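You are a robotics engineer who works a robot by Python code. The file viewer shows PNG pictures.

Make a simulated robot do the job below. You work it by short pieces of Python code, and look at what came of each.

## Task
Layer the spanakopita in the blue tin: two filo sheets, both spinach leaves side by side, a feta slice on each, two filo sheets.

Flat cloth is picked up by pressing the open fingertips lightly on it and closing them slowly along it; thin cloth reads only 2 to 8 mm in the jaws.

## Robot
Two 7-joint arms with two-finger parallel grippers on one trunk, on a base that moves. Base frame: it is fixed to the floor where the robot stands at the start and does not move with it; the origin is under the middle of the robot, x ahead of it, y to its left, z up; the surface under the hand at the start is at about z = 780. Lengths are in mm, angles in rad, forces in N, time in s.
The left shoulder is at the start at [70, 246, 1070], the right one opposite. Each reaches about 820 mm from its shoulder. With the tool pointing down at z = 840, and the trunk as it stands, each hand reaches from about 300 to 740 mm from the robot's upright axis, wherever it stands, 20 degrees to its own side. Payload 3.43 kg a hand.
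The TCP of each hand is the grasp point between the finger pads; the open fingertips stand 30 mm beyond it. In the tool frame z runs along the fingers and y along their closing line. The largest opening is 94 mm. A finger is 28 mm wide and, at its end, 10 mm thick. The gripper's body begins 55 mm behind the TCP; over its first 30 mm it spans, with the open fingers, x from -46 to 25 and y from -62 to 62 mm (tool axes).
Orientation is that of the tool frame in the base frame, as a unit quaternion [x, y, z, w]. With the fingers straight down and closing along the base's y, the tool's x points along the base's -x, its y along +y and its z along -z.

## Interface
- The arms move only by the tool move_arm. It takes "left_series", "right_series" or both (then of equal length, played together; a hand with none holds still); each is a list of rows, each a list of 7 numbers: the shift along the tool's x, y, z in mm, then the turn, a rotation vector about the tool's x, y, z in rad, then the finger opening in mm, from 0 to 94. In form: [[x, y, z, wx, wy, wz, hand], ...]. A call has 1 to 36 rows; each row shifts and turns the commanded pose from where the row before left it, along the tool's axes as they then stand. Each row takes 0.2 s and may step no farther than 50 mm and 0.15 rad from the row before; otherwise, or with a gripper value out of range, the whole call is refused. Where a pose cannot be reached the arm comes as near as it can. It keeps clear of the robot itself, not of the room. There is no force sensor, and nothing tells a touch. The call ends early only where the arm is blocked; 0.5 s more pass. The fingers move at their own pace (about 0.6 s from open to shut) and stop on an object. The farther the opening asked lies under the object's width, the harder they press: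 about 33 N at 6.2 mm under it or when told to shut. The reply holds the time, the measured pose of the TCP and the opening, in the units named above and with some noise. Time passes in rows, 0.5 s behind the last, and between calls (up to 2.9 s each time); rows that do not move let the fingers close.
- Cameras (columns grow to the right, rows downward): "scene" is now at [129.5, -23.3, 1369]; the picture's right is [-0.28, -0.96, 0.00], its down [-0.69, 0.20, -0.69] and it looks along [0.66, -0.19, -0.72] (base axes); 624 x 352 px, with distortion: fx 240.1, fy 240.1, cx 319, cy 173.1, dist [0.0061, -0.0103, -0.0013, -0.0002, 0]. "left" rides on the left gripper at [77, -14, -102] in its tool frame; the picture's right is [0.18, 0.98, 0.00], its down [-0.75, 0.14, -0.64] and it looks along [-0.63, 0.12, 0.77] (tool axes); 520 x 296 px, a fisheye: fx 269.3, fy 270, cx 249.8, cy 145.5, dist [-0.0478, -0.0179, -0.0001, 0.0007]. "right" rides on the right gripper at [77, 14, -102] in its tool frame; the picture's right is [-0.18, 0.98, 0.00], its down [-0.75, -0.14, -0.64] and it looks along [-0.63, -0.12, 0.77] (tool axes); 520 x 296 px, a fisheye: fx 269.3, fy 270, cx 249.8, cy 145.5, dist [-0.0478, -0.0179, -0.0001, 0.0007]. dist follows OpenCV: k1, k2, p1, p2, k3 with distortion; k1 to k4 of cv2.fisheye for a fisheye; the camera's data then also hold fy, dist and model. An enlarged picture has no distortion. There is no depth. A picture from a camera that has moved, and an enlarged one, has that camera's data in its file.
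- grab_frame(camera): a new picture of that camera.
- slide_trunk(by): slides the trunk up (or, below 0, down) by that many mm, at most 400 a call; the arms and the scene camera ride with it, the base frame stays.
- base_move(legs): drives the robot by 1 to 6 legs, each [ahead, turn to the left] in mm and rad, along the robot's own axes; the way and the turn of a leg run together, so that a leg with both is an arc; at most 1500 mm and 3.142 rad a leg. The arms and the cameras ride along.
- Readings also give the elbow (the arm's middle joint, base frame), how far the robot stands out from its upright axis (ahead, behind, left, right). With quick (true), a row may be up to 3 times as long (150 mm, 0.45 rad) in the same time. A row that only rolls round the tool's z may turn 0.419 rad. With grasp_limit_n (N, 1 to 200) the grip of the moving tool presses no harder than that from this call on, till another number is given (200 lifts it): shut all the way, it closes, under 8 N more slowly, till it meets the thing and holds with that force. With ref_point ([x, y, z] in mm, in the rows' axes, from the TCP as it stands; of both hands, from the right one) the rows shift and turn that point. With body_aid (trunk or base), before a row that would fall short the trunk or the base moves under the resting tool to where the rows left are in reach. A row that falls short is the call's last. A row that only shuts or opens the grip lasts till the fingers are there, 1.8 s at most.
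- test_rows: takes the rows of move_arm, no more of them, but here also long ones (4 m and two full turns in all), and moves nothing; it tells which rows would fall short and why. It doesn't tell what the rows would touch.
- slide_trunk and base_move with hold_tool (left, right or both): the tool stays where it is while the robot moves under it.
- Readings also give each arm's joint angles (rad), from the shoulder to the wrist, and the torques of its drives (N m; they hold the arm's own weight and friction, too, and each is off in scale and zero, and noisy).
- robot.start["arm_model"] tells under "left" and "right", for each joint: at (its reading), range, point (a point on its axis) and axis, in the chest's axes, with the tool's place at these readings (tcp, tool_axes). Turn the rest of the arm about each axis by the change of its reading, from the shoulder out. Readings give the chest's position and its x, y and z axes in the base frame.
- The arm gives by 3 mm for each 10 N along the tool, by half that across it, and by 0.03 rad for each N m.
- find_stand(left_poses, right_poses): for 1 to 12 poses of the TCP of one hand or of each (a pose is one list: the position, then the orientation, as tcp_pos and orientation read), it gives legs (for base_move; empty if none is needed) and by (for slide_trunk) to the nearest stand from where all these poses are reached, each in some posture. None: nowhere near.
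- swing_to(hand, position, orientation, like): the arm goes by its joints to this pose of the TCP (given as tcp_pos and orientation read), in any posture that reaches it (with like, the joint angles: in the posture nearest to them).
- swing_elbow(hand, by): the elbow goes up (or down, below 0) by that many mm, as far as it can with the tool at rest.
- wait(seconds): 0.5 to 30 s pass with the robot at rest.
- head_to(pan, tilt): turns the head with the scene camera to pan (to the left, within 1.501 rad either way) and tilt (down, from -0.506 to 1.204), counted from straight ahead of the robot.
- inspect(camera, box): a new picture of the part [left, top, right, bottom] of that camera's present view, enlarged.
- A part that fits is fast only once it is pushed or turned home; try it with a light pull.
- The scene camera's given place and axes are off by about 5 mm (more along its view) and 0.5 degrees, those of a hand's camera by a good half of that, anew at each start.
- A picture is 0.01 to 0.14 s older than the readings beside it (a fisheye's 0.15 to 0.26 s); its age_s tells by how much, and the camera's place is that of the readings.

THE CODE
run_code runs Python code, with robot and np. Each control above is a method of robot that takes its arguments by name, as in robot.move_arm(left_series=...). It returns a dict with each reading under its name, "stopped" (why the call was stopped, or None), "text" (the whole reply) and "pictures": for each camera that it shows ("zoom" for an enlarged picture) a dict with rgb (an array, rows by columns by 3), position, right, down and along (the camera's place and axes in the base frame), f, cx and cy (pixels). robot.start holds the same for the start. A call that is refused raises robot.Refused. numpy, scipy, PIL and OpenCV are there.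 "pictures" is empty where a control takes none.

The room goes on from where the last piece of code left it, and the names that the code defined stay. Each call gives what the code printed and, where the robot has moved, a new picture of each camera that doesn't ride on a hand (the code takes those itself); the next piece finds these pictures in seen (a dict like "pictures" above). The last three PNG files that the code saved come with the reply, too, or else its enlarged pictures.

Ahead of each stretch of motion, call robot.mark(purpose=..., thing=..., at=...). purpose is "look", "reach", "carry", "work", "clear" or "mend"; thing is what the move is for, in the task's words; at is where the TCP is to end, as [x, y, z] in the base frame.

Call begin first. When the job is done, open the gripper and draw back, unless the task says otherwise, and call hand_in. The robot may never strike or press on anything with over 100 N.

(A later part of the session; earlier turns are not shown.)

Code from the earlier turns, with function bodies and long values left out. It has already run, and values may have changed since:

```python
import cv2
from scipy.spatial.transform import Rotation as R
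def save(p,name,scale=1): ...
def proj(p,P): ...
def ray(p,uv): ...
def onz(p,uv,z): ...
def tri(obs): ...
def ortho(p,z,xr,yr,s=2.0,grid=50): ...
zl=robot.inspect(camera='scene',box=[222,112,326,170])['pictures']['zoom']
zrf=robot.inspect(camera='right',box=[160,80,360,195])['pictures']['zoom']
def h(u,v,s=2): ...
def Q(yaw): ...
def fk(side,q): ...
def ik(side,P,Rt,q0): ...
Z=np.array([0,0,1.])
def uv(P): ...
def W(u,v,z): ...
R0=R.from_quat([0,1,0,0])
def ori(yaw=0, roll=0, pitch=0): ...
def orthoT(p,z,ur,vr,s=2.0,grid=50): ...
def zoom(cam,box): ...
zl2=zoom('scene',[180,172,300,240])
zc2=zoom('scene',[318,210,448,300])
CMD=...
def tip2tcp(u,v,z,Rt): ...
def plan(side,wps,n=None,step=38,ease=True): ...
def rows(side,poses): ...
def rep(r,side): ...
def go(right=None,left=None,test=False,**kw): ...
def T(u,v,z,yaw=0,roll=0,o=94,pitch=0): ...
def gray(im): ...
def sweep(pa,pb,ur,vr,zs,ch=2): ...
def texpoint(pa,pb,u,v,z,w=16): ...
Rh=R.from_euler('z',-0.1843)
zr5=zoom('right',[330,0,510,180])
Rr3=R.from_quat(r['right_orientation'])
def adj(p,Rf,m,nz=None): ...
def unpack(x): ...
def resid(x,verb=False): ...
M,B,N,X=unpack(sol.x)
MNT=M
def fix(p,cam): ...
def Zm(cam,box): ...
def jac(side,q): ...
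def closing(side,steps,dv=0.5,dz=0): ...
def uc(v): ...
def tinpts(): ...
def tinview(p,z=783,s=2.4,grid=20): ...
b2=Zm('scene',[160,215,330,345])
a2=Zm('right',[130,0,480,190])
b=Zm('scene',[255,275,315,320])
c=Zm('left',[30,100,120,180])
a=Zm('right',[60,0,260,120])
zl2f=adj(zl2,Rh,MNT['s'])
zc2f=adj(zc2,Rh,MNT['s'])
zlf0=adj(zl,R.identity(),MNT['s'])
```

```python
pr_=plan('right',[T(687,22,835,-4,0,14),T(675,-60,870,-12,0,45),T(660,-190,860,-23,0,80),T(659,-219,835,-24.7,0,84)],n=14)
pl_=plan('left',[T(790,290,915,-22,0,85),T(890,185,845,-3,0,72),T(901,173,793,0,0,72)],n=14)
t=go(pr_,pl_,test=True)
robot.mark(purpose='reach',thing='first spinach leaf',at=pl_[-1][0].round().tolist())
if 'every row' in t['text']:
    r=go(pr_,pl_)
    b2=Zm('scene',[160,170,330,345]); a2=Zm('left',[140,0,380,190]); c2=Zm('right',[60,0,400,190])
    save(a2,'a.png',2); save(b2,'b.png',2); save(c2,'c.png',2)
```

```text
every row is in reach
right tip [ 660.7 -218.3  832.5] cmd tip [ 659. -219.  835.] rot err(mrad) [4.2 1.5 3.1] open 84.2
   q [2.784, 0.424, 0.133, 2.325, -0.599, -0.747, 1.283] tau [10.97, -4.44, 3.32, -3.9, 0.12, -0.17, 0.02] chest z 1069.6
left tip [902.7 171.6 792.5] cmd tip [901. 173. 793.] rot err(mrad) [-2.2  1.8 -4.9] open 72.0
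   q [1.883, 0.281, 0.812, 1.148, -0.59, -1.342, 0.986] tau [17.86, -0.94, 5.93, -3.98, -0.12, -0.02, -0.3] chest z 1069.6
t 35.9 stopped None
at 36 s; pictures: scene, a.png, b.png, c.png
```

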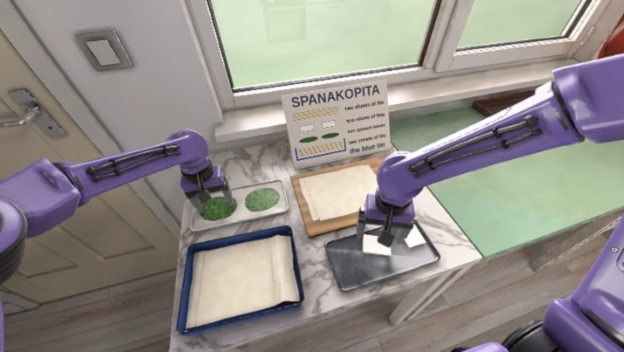

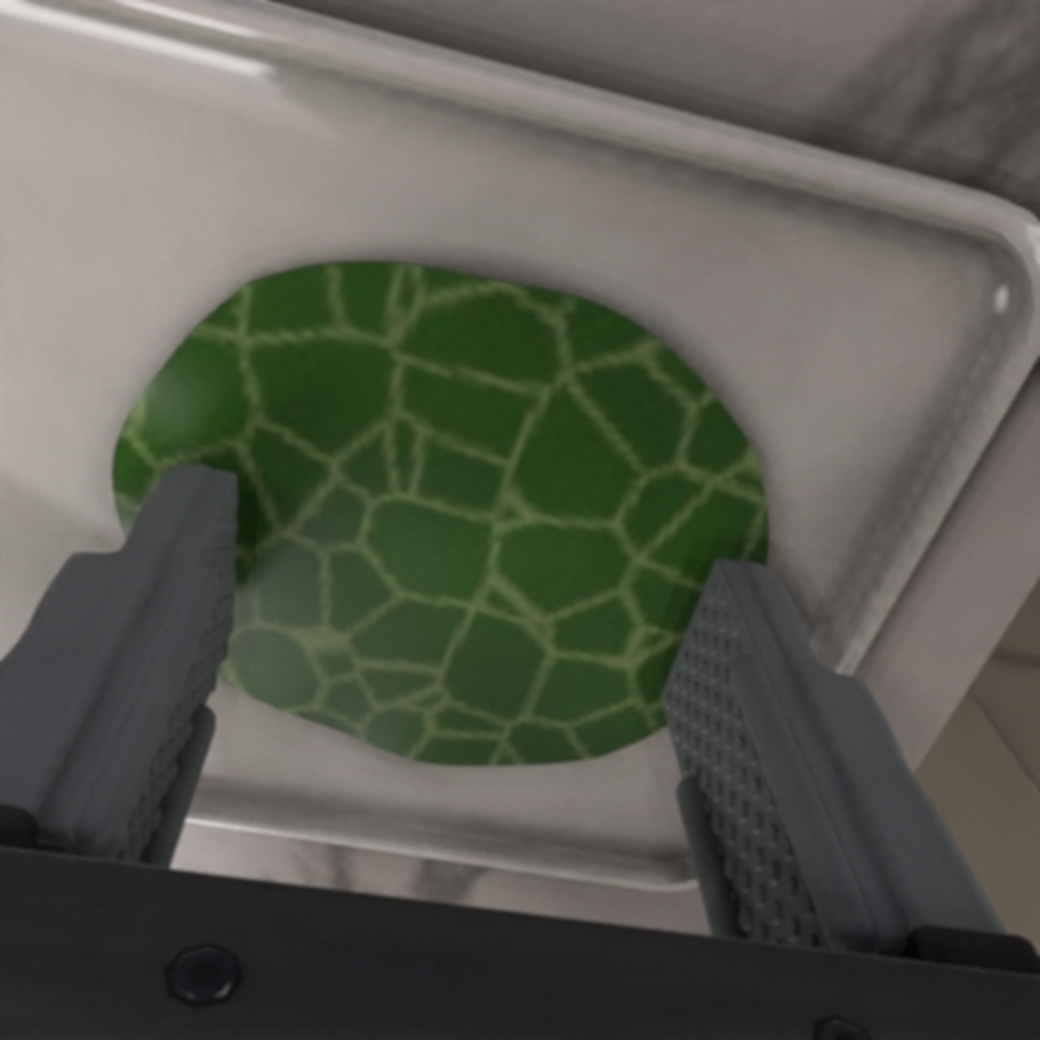

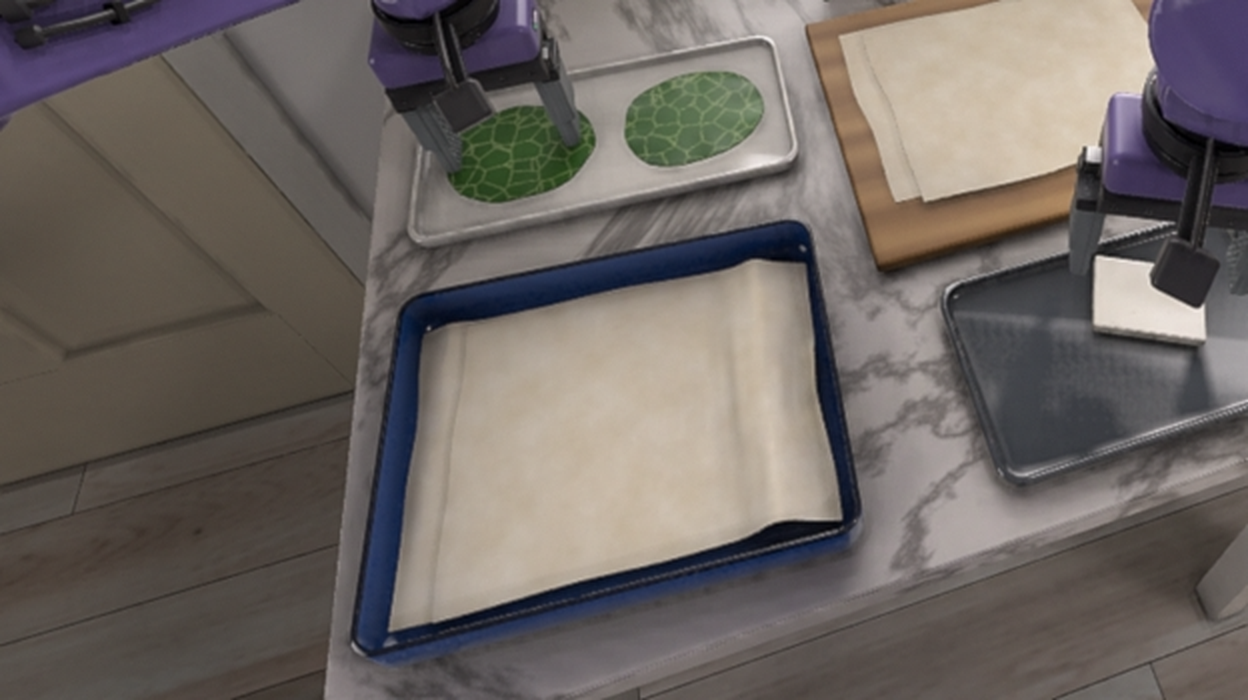

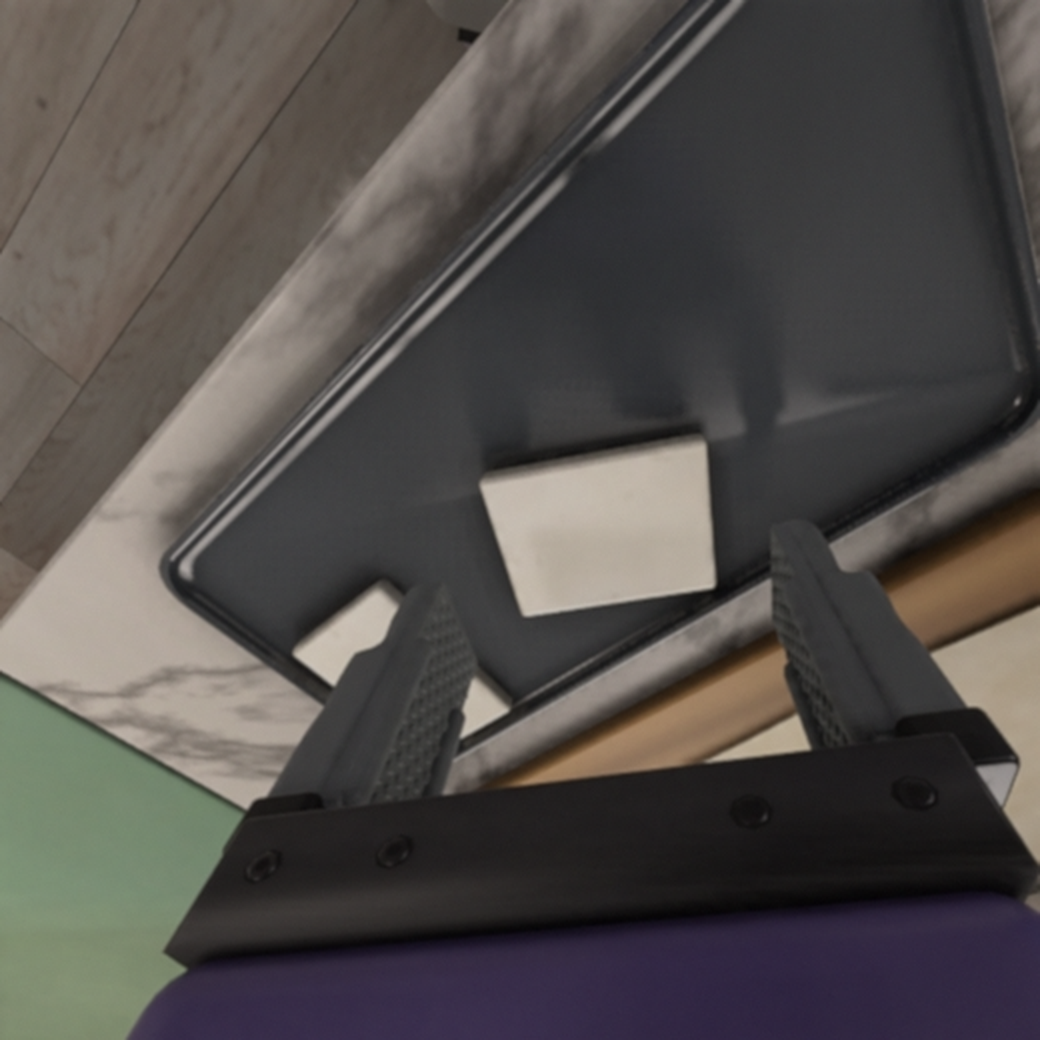

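```python
def foot(im,r,side,ur,vr,s,col=(255,0,255)):
    P=np.array(r[side+'_tcp_pos']); Rm=R.from_quat(r[side+'_orientation']); o=r[side+'_opening']/2
    for sg in (1,-1):
        q=[uv(P+Rm.apply([x,sg*y,30])) for x,y in ((14,o),(-14,o),(-14,o+10),(14,o+10))]
        cv2.polylines(im,[np.array([[(vr[1]-v)*s,(ur[1]-u)*s] for u,v,_ in q]).round().astype(np.int32)],True,col,1)
    return im
ur,vr=(840,960),(100,250)
zs=Zm('scene',[185,175,255,230])
save(np.vstack([np.hstack([foot(orthoT(p,z,ur,vr,4,20),r,'left',ur,vr,4) for p in (a2,zs)]) for z in (785,792.5)]),'a.png')
ur,vr=(600,730),(-380,-160)
save(foot(orthoT(c2,791,ur,vr,4,20),r,'right',ur,vr,4),'b.png')
```

```text
at 36 s; pictures: a.png, b.png
```

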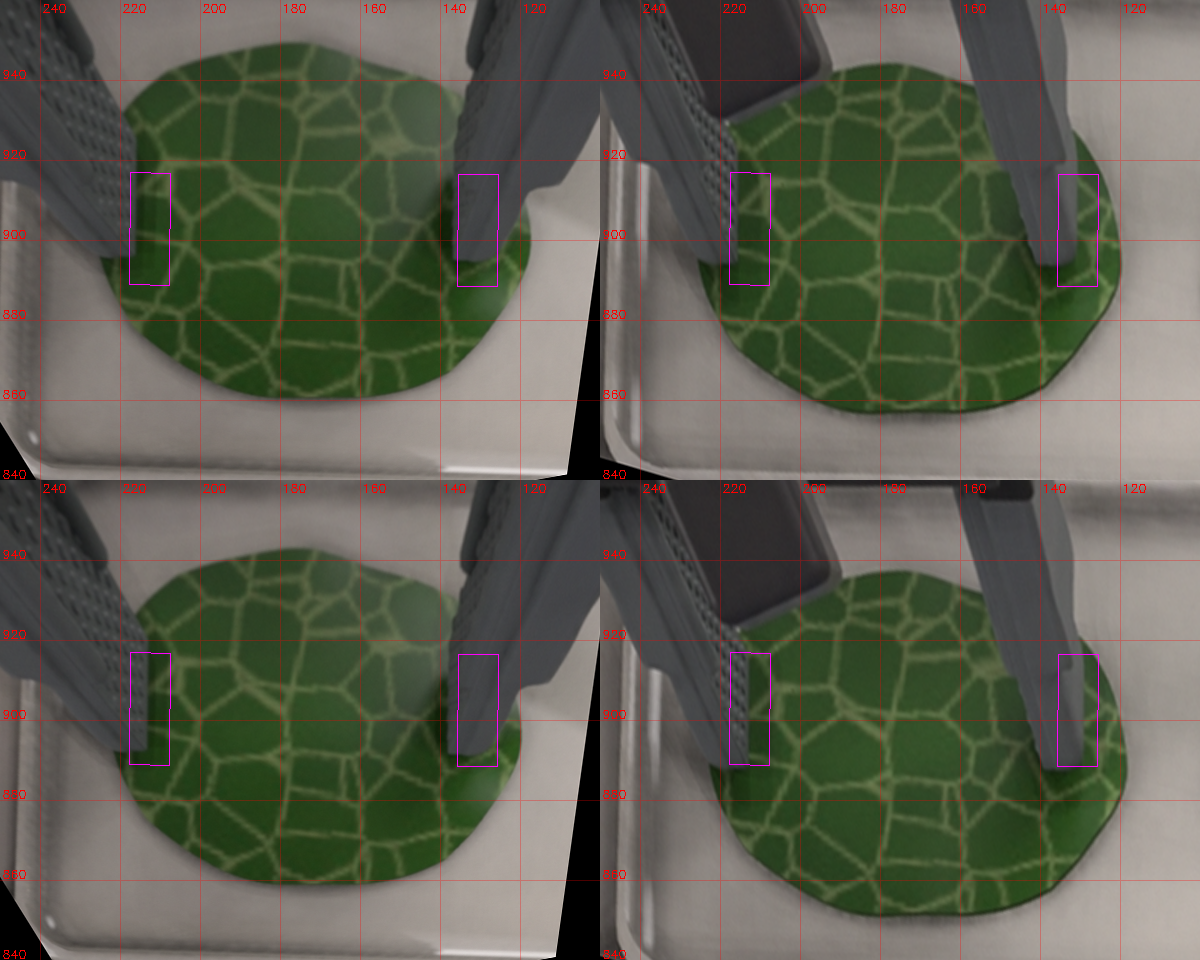

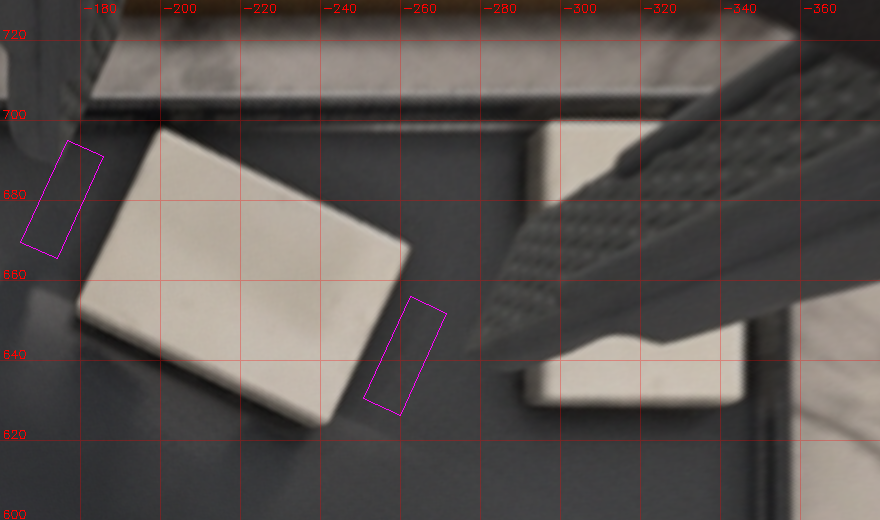

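```python
r=go(left=plan('left',[T(900.5,170,783.5,0,0,72)],n=2))
a2=Zm('left',[140,0,380,190]); zs=Zm('scene',[185,175,255,230]); save(a2,'a.png',2); save(zs,'b.png',2)
```

```text
left tip [901.2 169.7 786.4] cmd tip [900.5 170.  783.5] rot err(mrad) [0. 0. 3.] open 72.0
   q [1.871, 0.269, 0.805, 1.14, -0.595, -1.328, 0.991] tau [14.67, -1.49, 5.06, -2.93, 0.11, 0.24, -0.32] chest z 1070.3
t 36.8 stopped None
at 37 s; pictures: scene, a.png, b.png
```

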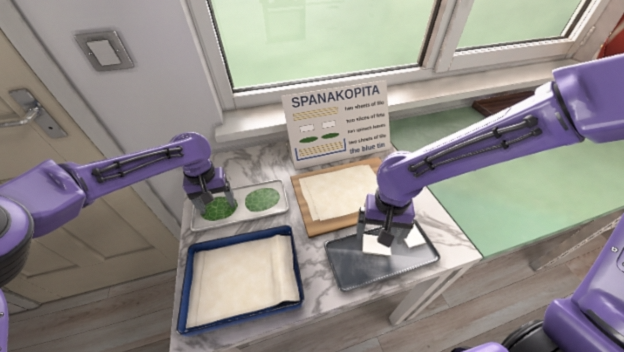

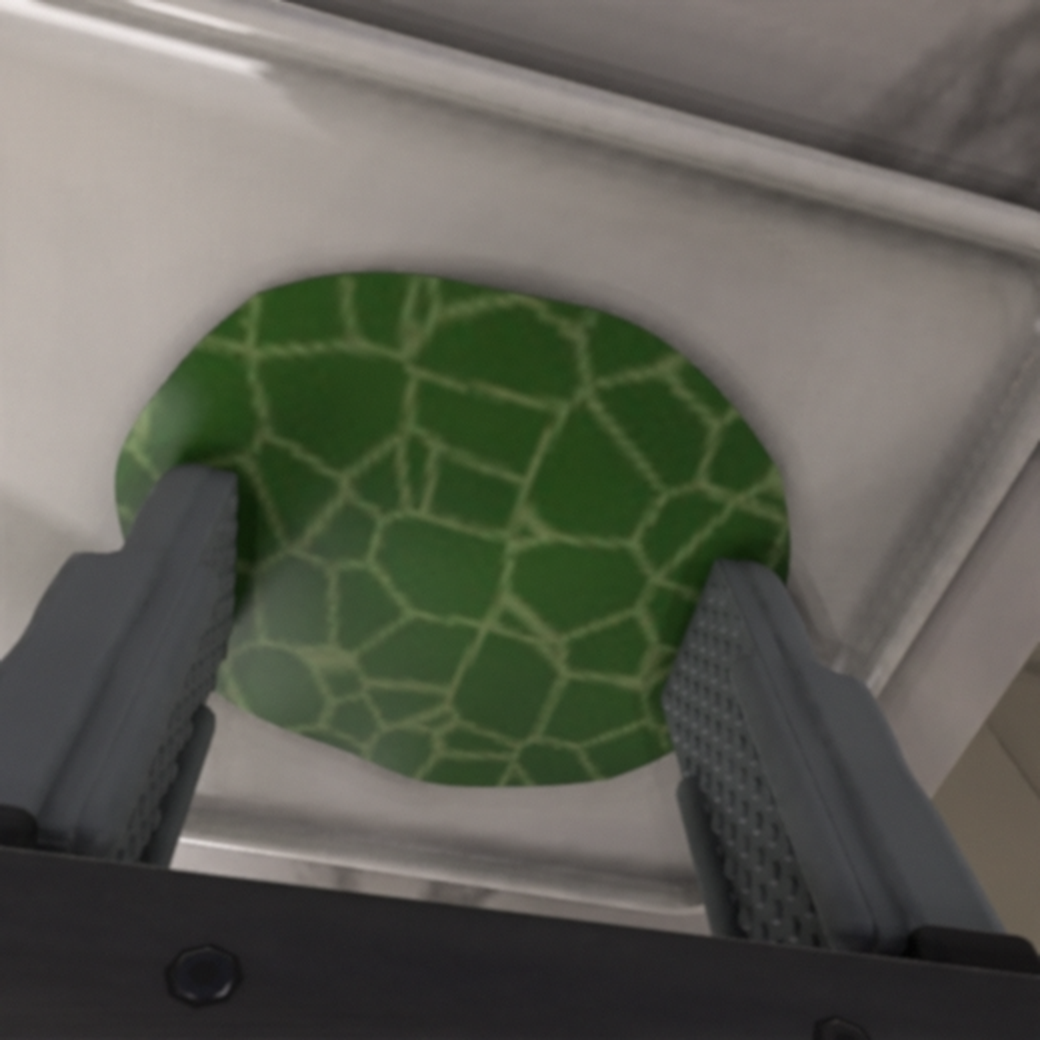

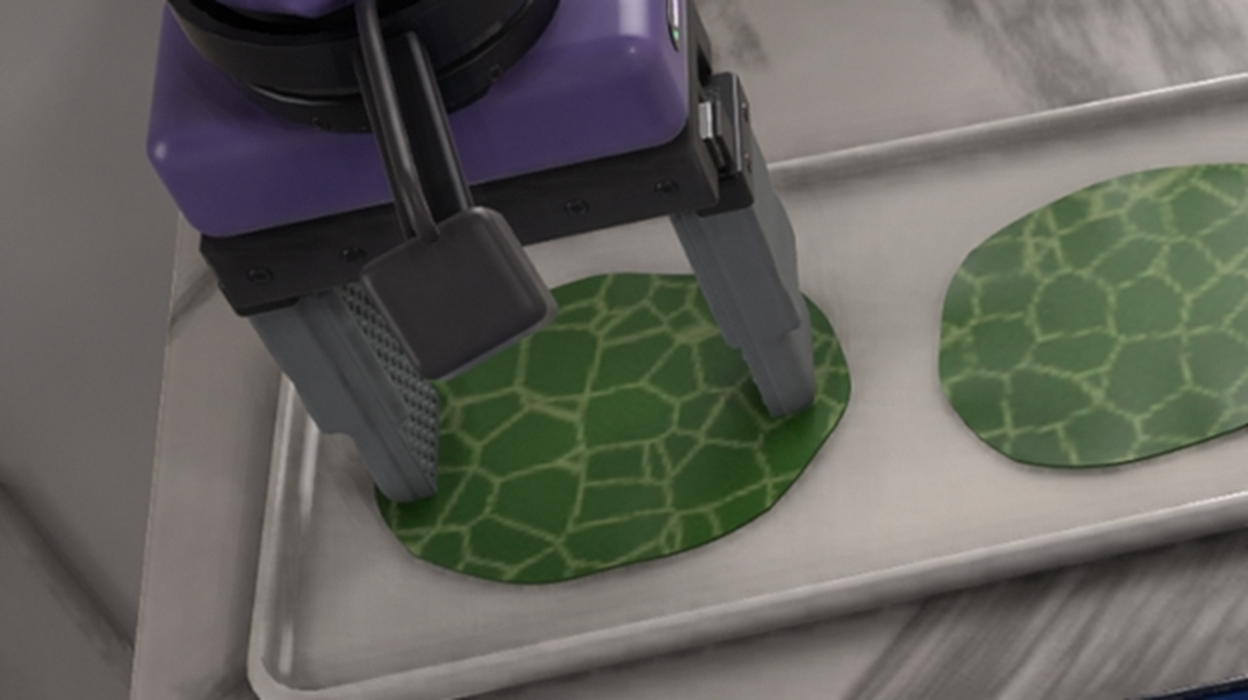

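```python
r=go(left=closing('left',[65,58,51,44,37,30,23],dv=0,dz=0.5))
a2=Zm('left',[140,0,380,190]); zs=Zm('scene',[185,175,255,230]); save(a2,'a.png',2); save(zs,'b.png',2)
```

```text
left tip [901.  168.7 786.1] cmd tip [900.5 170.  784. ] rot err(mrad) [ 2.   0.2 -1. ] open 23.1
   q [1.866, 0.274, 0.826, 1.138, -0.606, -1.346, 1.0] tau [15.31, -0.48, 4.38, -2.57, -0.09, 0.2, -0.26] chest z 1066.9
t 40.2 stopped None
at 40 s; pictures: scene, a.png, b.png
```

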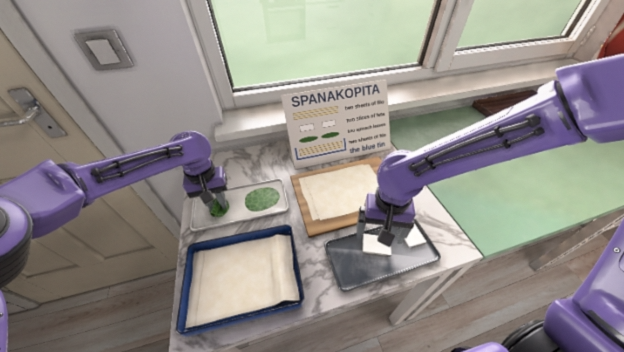

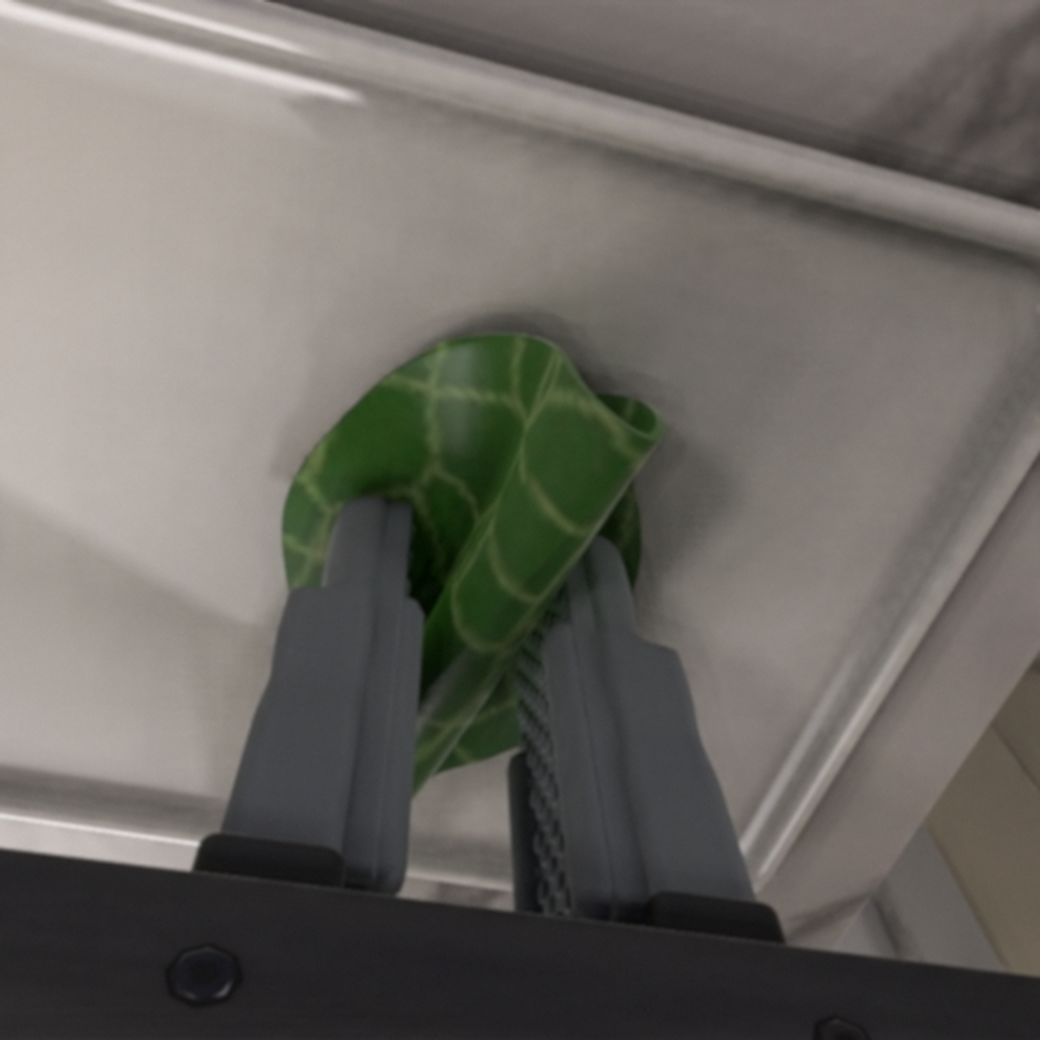

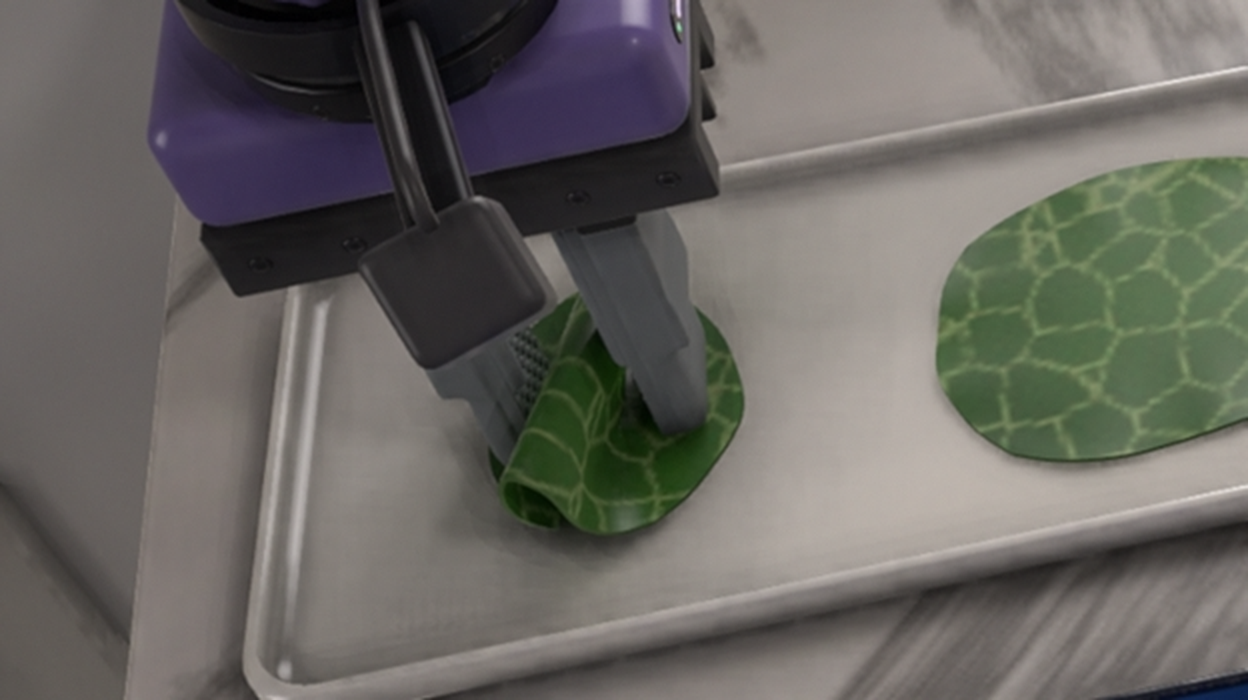

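```python
ps_=closing('left',[16,9,0],dv=0,dz=1.5); ps_.append(ps_[-1])
r=go(left=ps_)
print(r['left_opening'])
if 1.5<r['left_opening']<12:
    ps_=plan('left',[T(898,170,820,0,0,0),T(840,168,858,-1,0,0),T(730,165,858,-2.5,0,0),T(683,164,825,-2.8,0,0),T(680.5,164,800,-2.8,0,0)],n=12)
    robot.mark(purpose='carry',thing='first spinach leaf',at=T(680.5,164,787)[0].round().tolist())
    r=go(left=ps_)
a2=Zm('left',[140,0,380,190]); zs=Zm('scene',[160,215,330,345]); save(a2,'a.png',2); save(zs,'b.png',2)
```

```text
left tip [901.3 168.5 786.2] cmd tip [900.5 170.  785.5] rot err(mrad) [ 0.4 -4.  -2.9] open 8.5
   q [1.869, 0.276, 0.824, 1.143, -0.609, -1.339, 1.0] tau [16.19, -0.66, 5.01, -3.09, -0.12, 0.07, -0.29] chest z 1066.9
t 46.3 stopped None
8.5
left tip [681.6 162.5 799.9] cmd tip [680.5 164.  800. ] rot err(mrad) [3.7 4.3 3.8] open 5.9
   q [2.29, 0.529, 0.677, 2.166, -0.949, -1.04, 1.464] tau [11.73, -1.05, 5.8, -2.12, -0.19, 0.05, -0.3] chest z 1069.7
t 49.2 stopped None
at 49 s; pictures: scene, a.png, b.png
```

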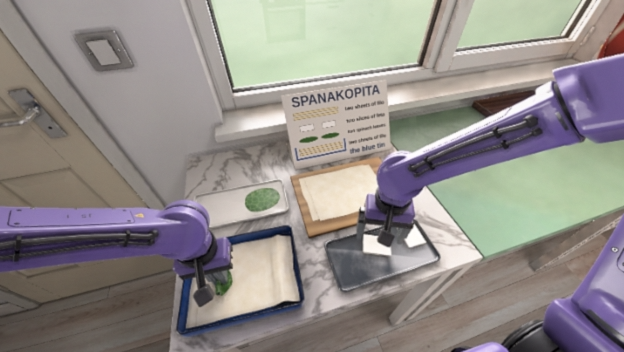

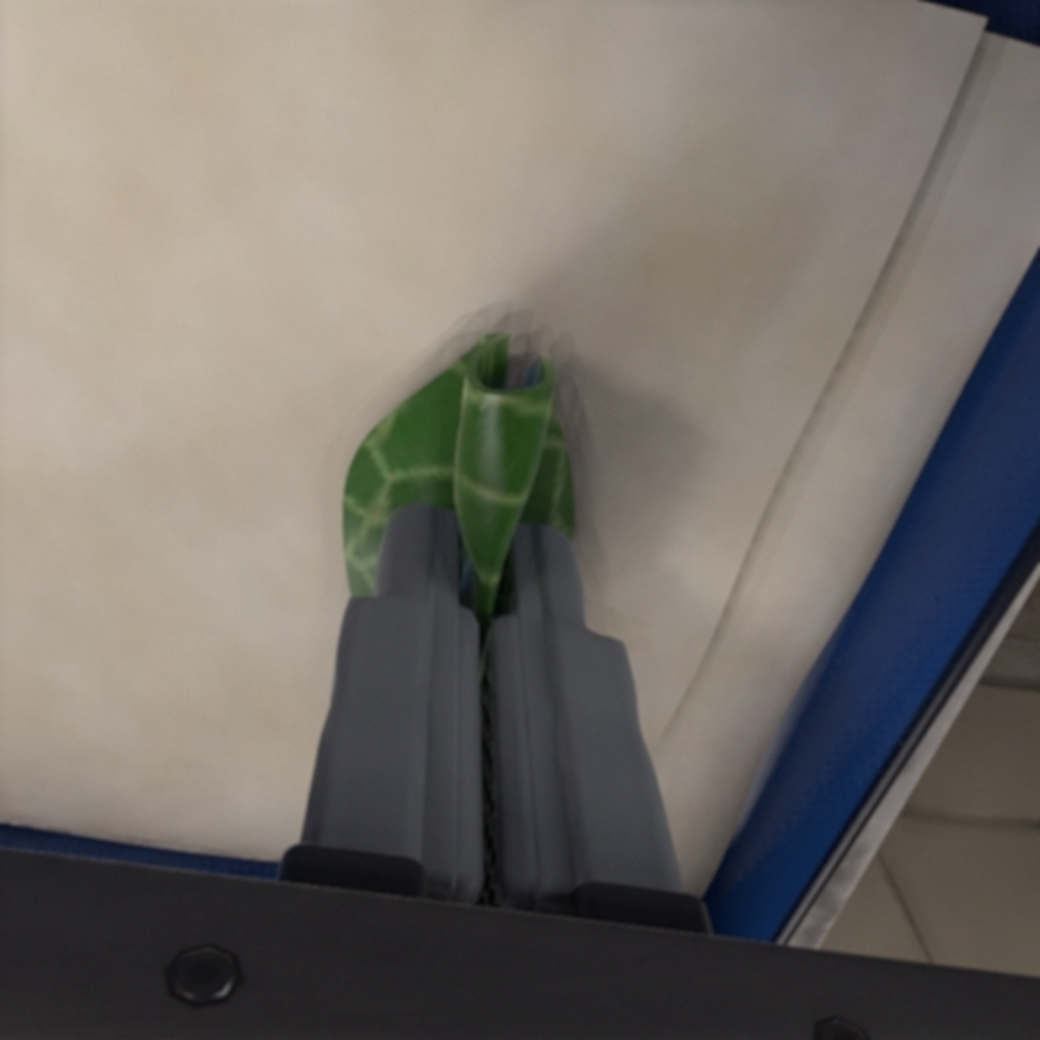

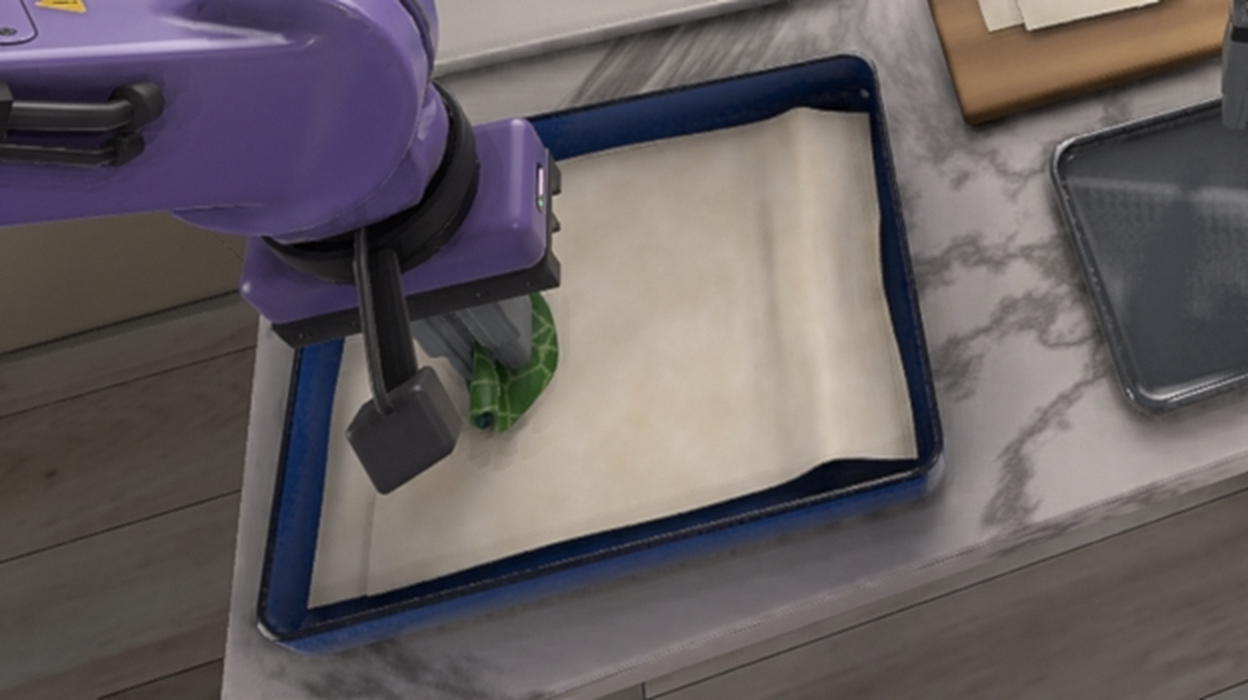

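```python
r=go(left=plan('left',[T(680.5,164,787.5,-2.8,0,0)],n=2))
a2=Zm('left',[140,0,380,190]); save(a2,'a.png',2)
```

```text
left tip [681.8 163.  790.1] cmd tip [680.5 164.  787.5] rot err(mrad) [3.7 4.3 3.8] open 5.9
   q [2.255, 0.531, 0.677, 2.159, -0.99, -1.031, 1.478] tau [9.92, -1.95, 4.98, -0.83, -0.08, 0.29, -0.28] chest z 1070.5
t 49.8 stopped None
at 50 s; pictures: scene, a.png
```

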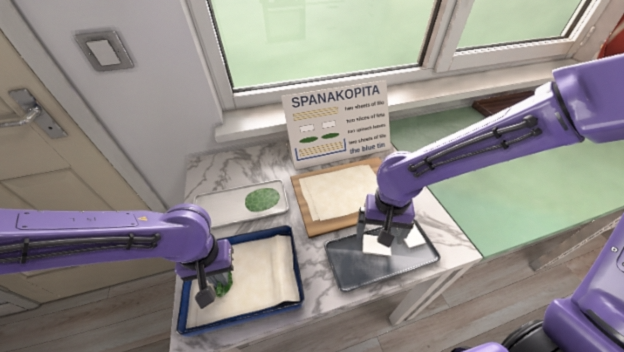

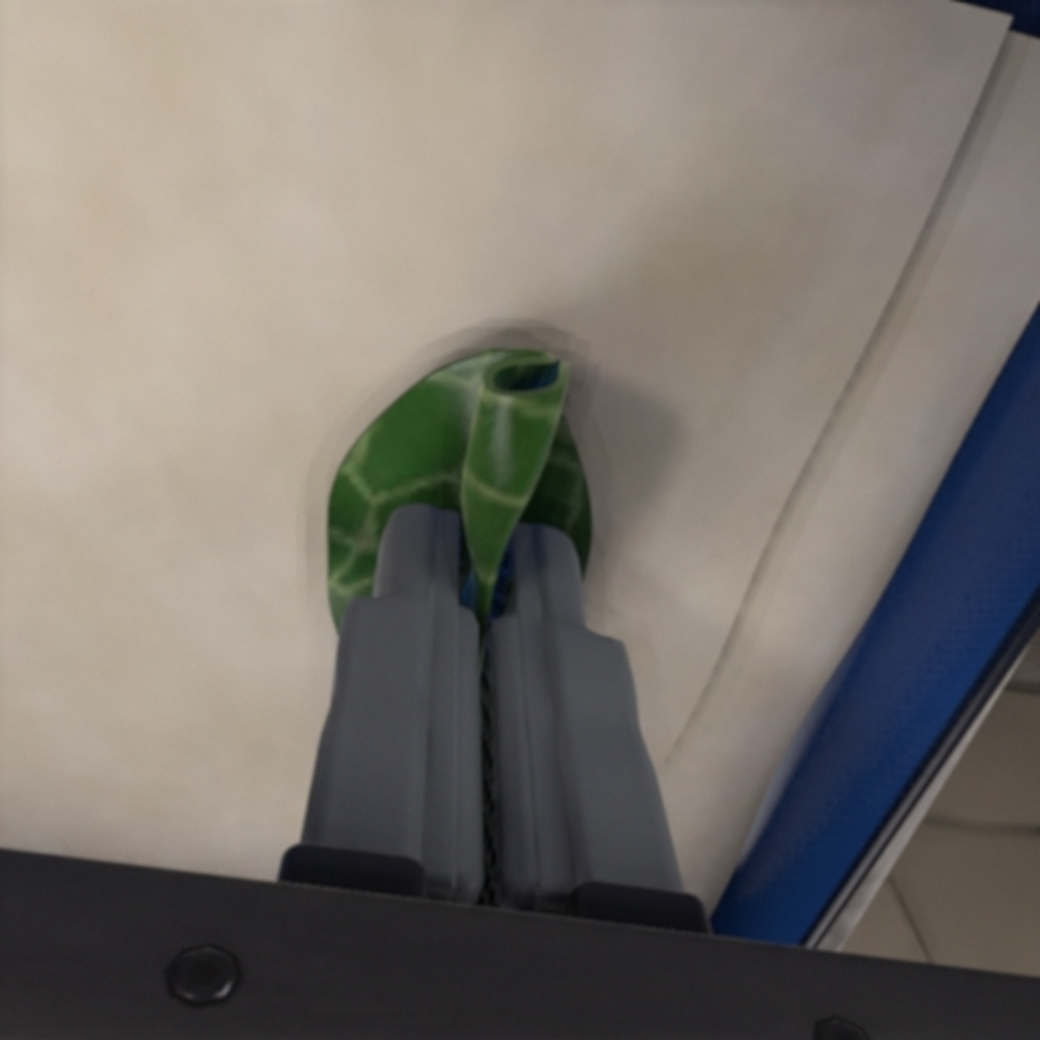

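```python
robot.mark(purpose='work',thing='first spinach leaf',at=CMD['left'][0].round().tolist())
ps_=closing('left',[13,21,29,37,45],dv=0); ps_=[(p+Z*0.8,a_,o) for p,a_,o in ps_]
r=go(left=ps_)
a2=Zm('left',[140,0,380,190]); zs=Zm('scene',[160,215,330,345]); save(a2,'a.png',2); save(zs,'b.png',2)
```

```text
left tip [681.7 162.6 788.7] cmd tip [680.5 164.  788.3] rot err(mrad) [ 0.3 -4.  -4.4] open 44.9
   q [2.257, 0.532, 0.675, 2.164, -1.002, -1.023, 1.477] tau [11.14, -1.55, 5.47, -1.53, -0.12, 0.03, -0.31] chest z 1070.3
t 61.2 stopped None
at 61 s; pictures: scene, a.png, b.png
```

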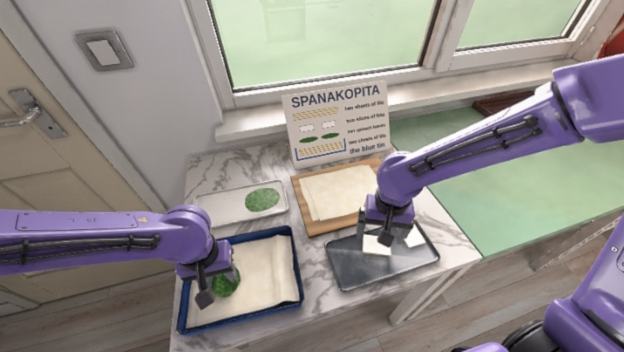

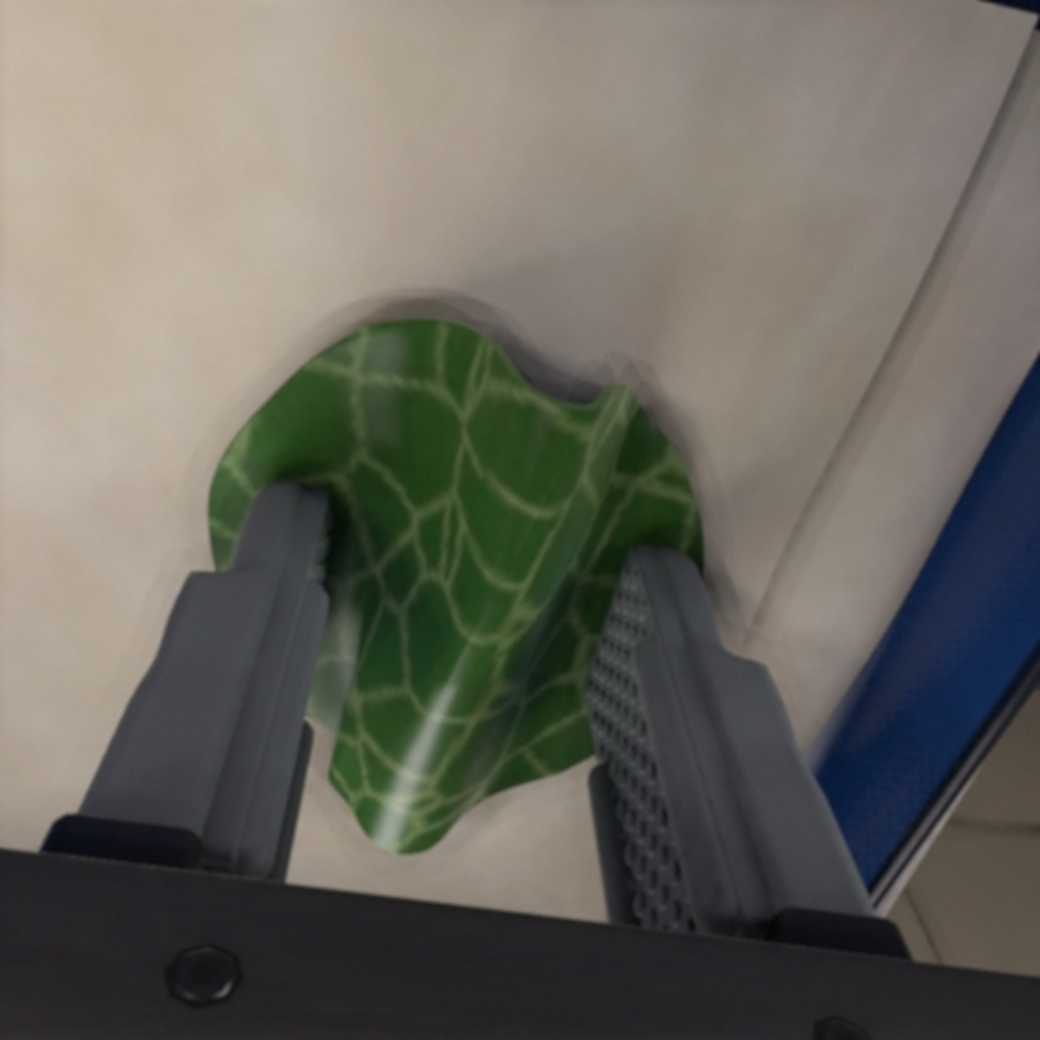

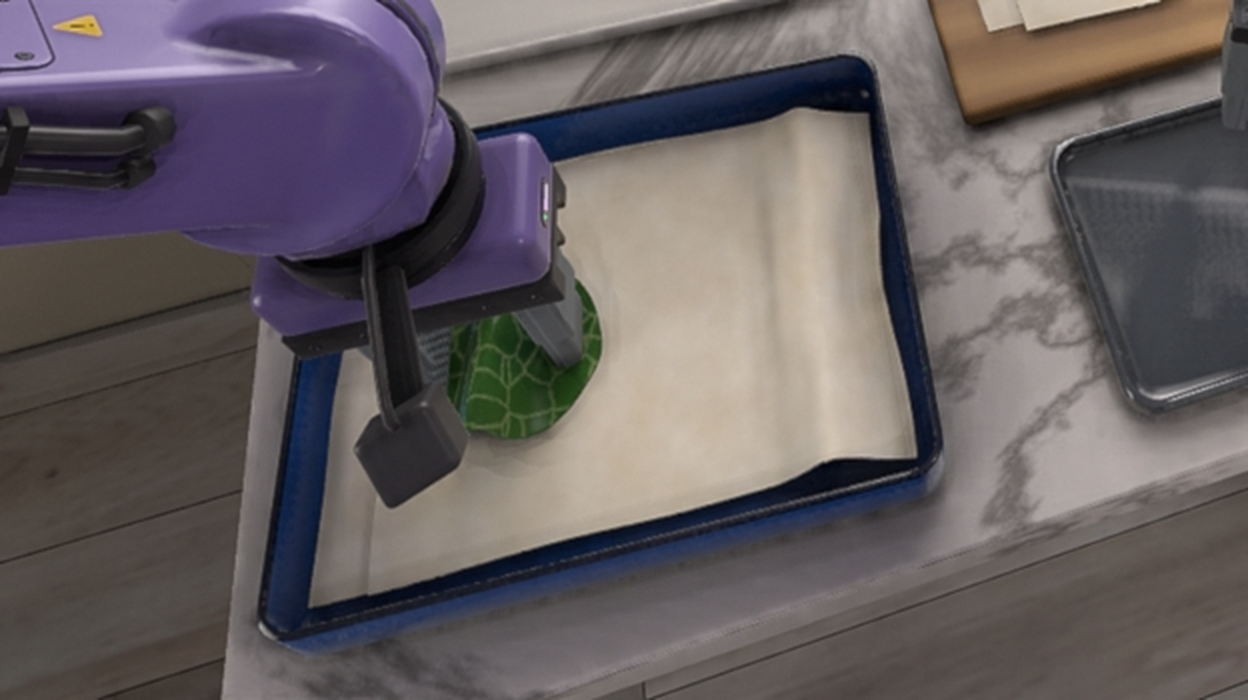

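```python
r=go(left=closing('left',[53,61,68,75],dv=0,dz=-0.4))
a2=Zm('left',[140,0,380,190]); zs=Zm('scene',[160,215,330,345]); save(a2,'a.png',2); save(zs,'b.png',2)
```

```text
left tip [681.5 162.6 788.6] cmd tip [680.5 164.  787.9] rot err(mrad) [ 1.9  2.1 -2.4] open 74.7
   q [2.255, 0.532, 0.675, 2.161, -0.993, -1.025, 1.471] tau [11.02, -0.87, 4.85, -0.63, -0.02, 0.01, -0.29] chest z 1070.3
t 67.6 stopped None
at 68 s; pictures: scene, a.png, b.png
```

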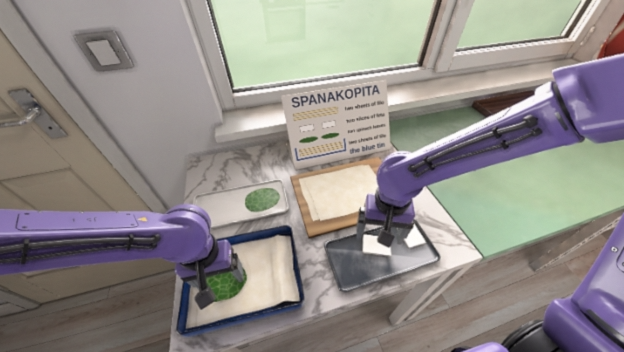

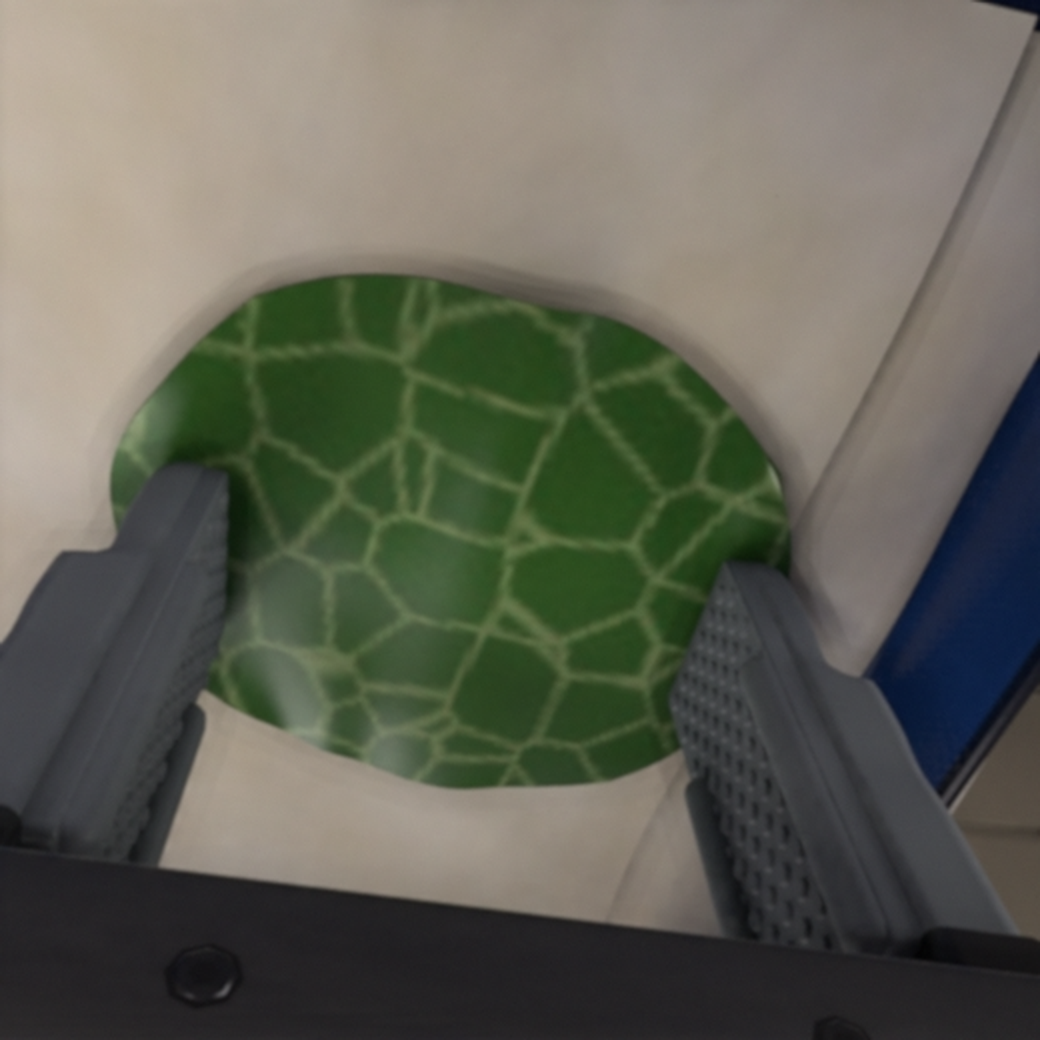

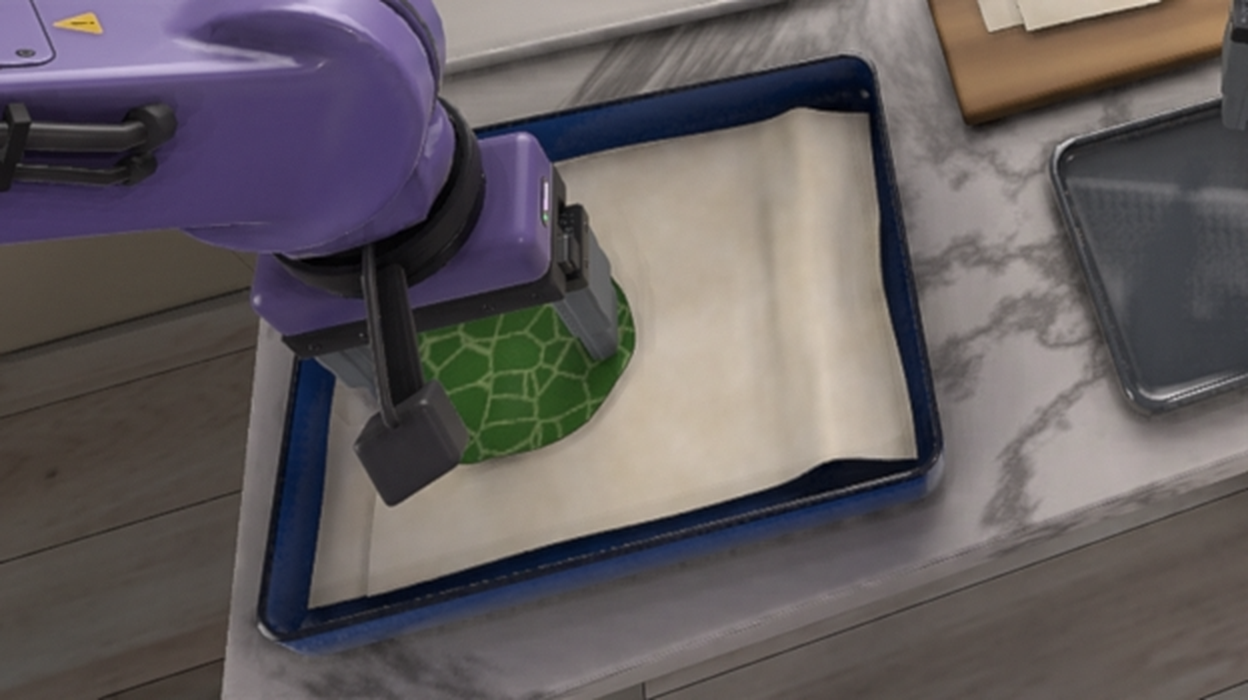

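```python
ps_=plan('left',[T(682,163,825,-2.8,0,75),T(740,130,860,-2,0,75),T(860,62,850,0,0,72),T(895,43,812,0,0,72),T(896.5,42,790,0,0,72)],n=13)
ps_+=[T(896.5,42,786,0,0,72),T(896.5,42,783.8,0,0,72)]
t=go(left=ps_,test=True)
robot.mark(purpose='reach',thing='second spinach leaf',at=ps_[-1][0].round().tolist())
if 'every row' in t['text']:
    r=go(left=ps_)
    a2=Zm('left',[140,0,380,190]); zs=Zm('scene',[160,170,330,345]); save(a2,'a.png',2); save(zs,'b.png',2)
```

```text
every row is in reach
left tip [897.9  40.3 787.3] cmd tip [896.5  42.  783.8] rot err(mrad) [-2.  -0.2 -2.9] open 71.8
   q [1.773, -0.061, 0.86, 0.855, -0.497, -1.426, 1.119] tau [15.1, -0.08, 3.35, -2.8, -0.07, -0.09, -0.28] chest z 1070.4
t 70.9 stopped None
at 71 s; pictures: scene, a.png, b.png
```

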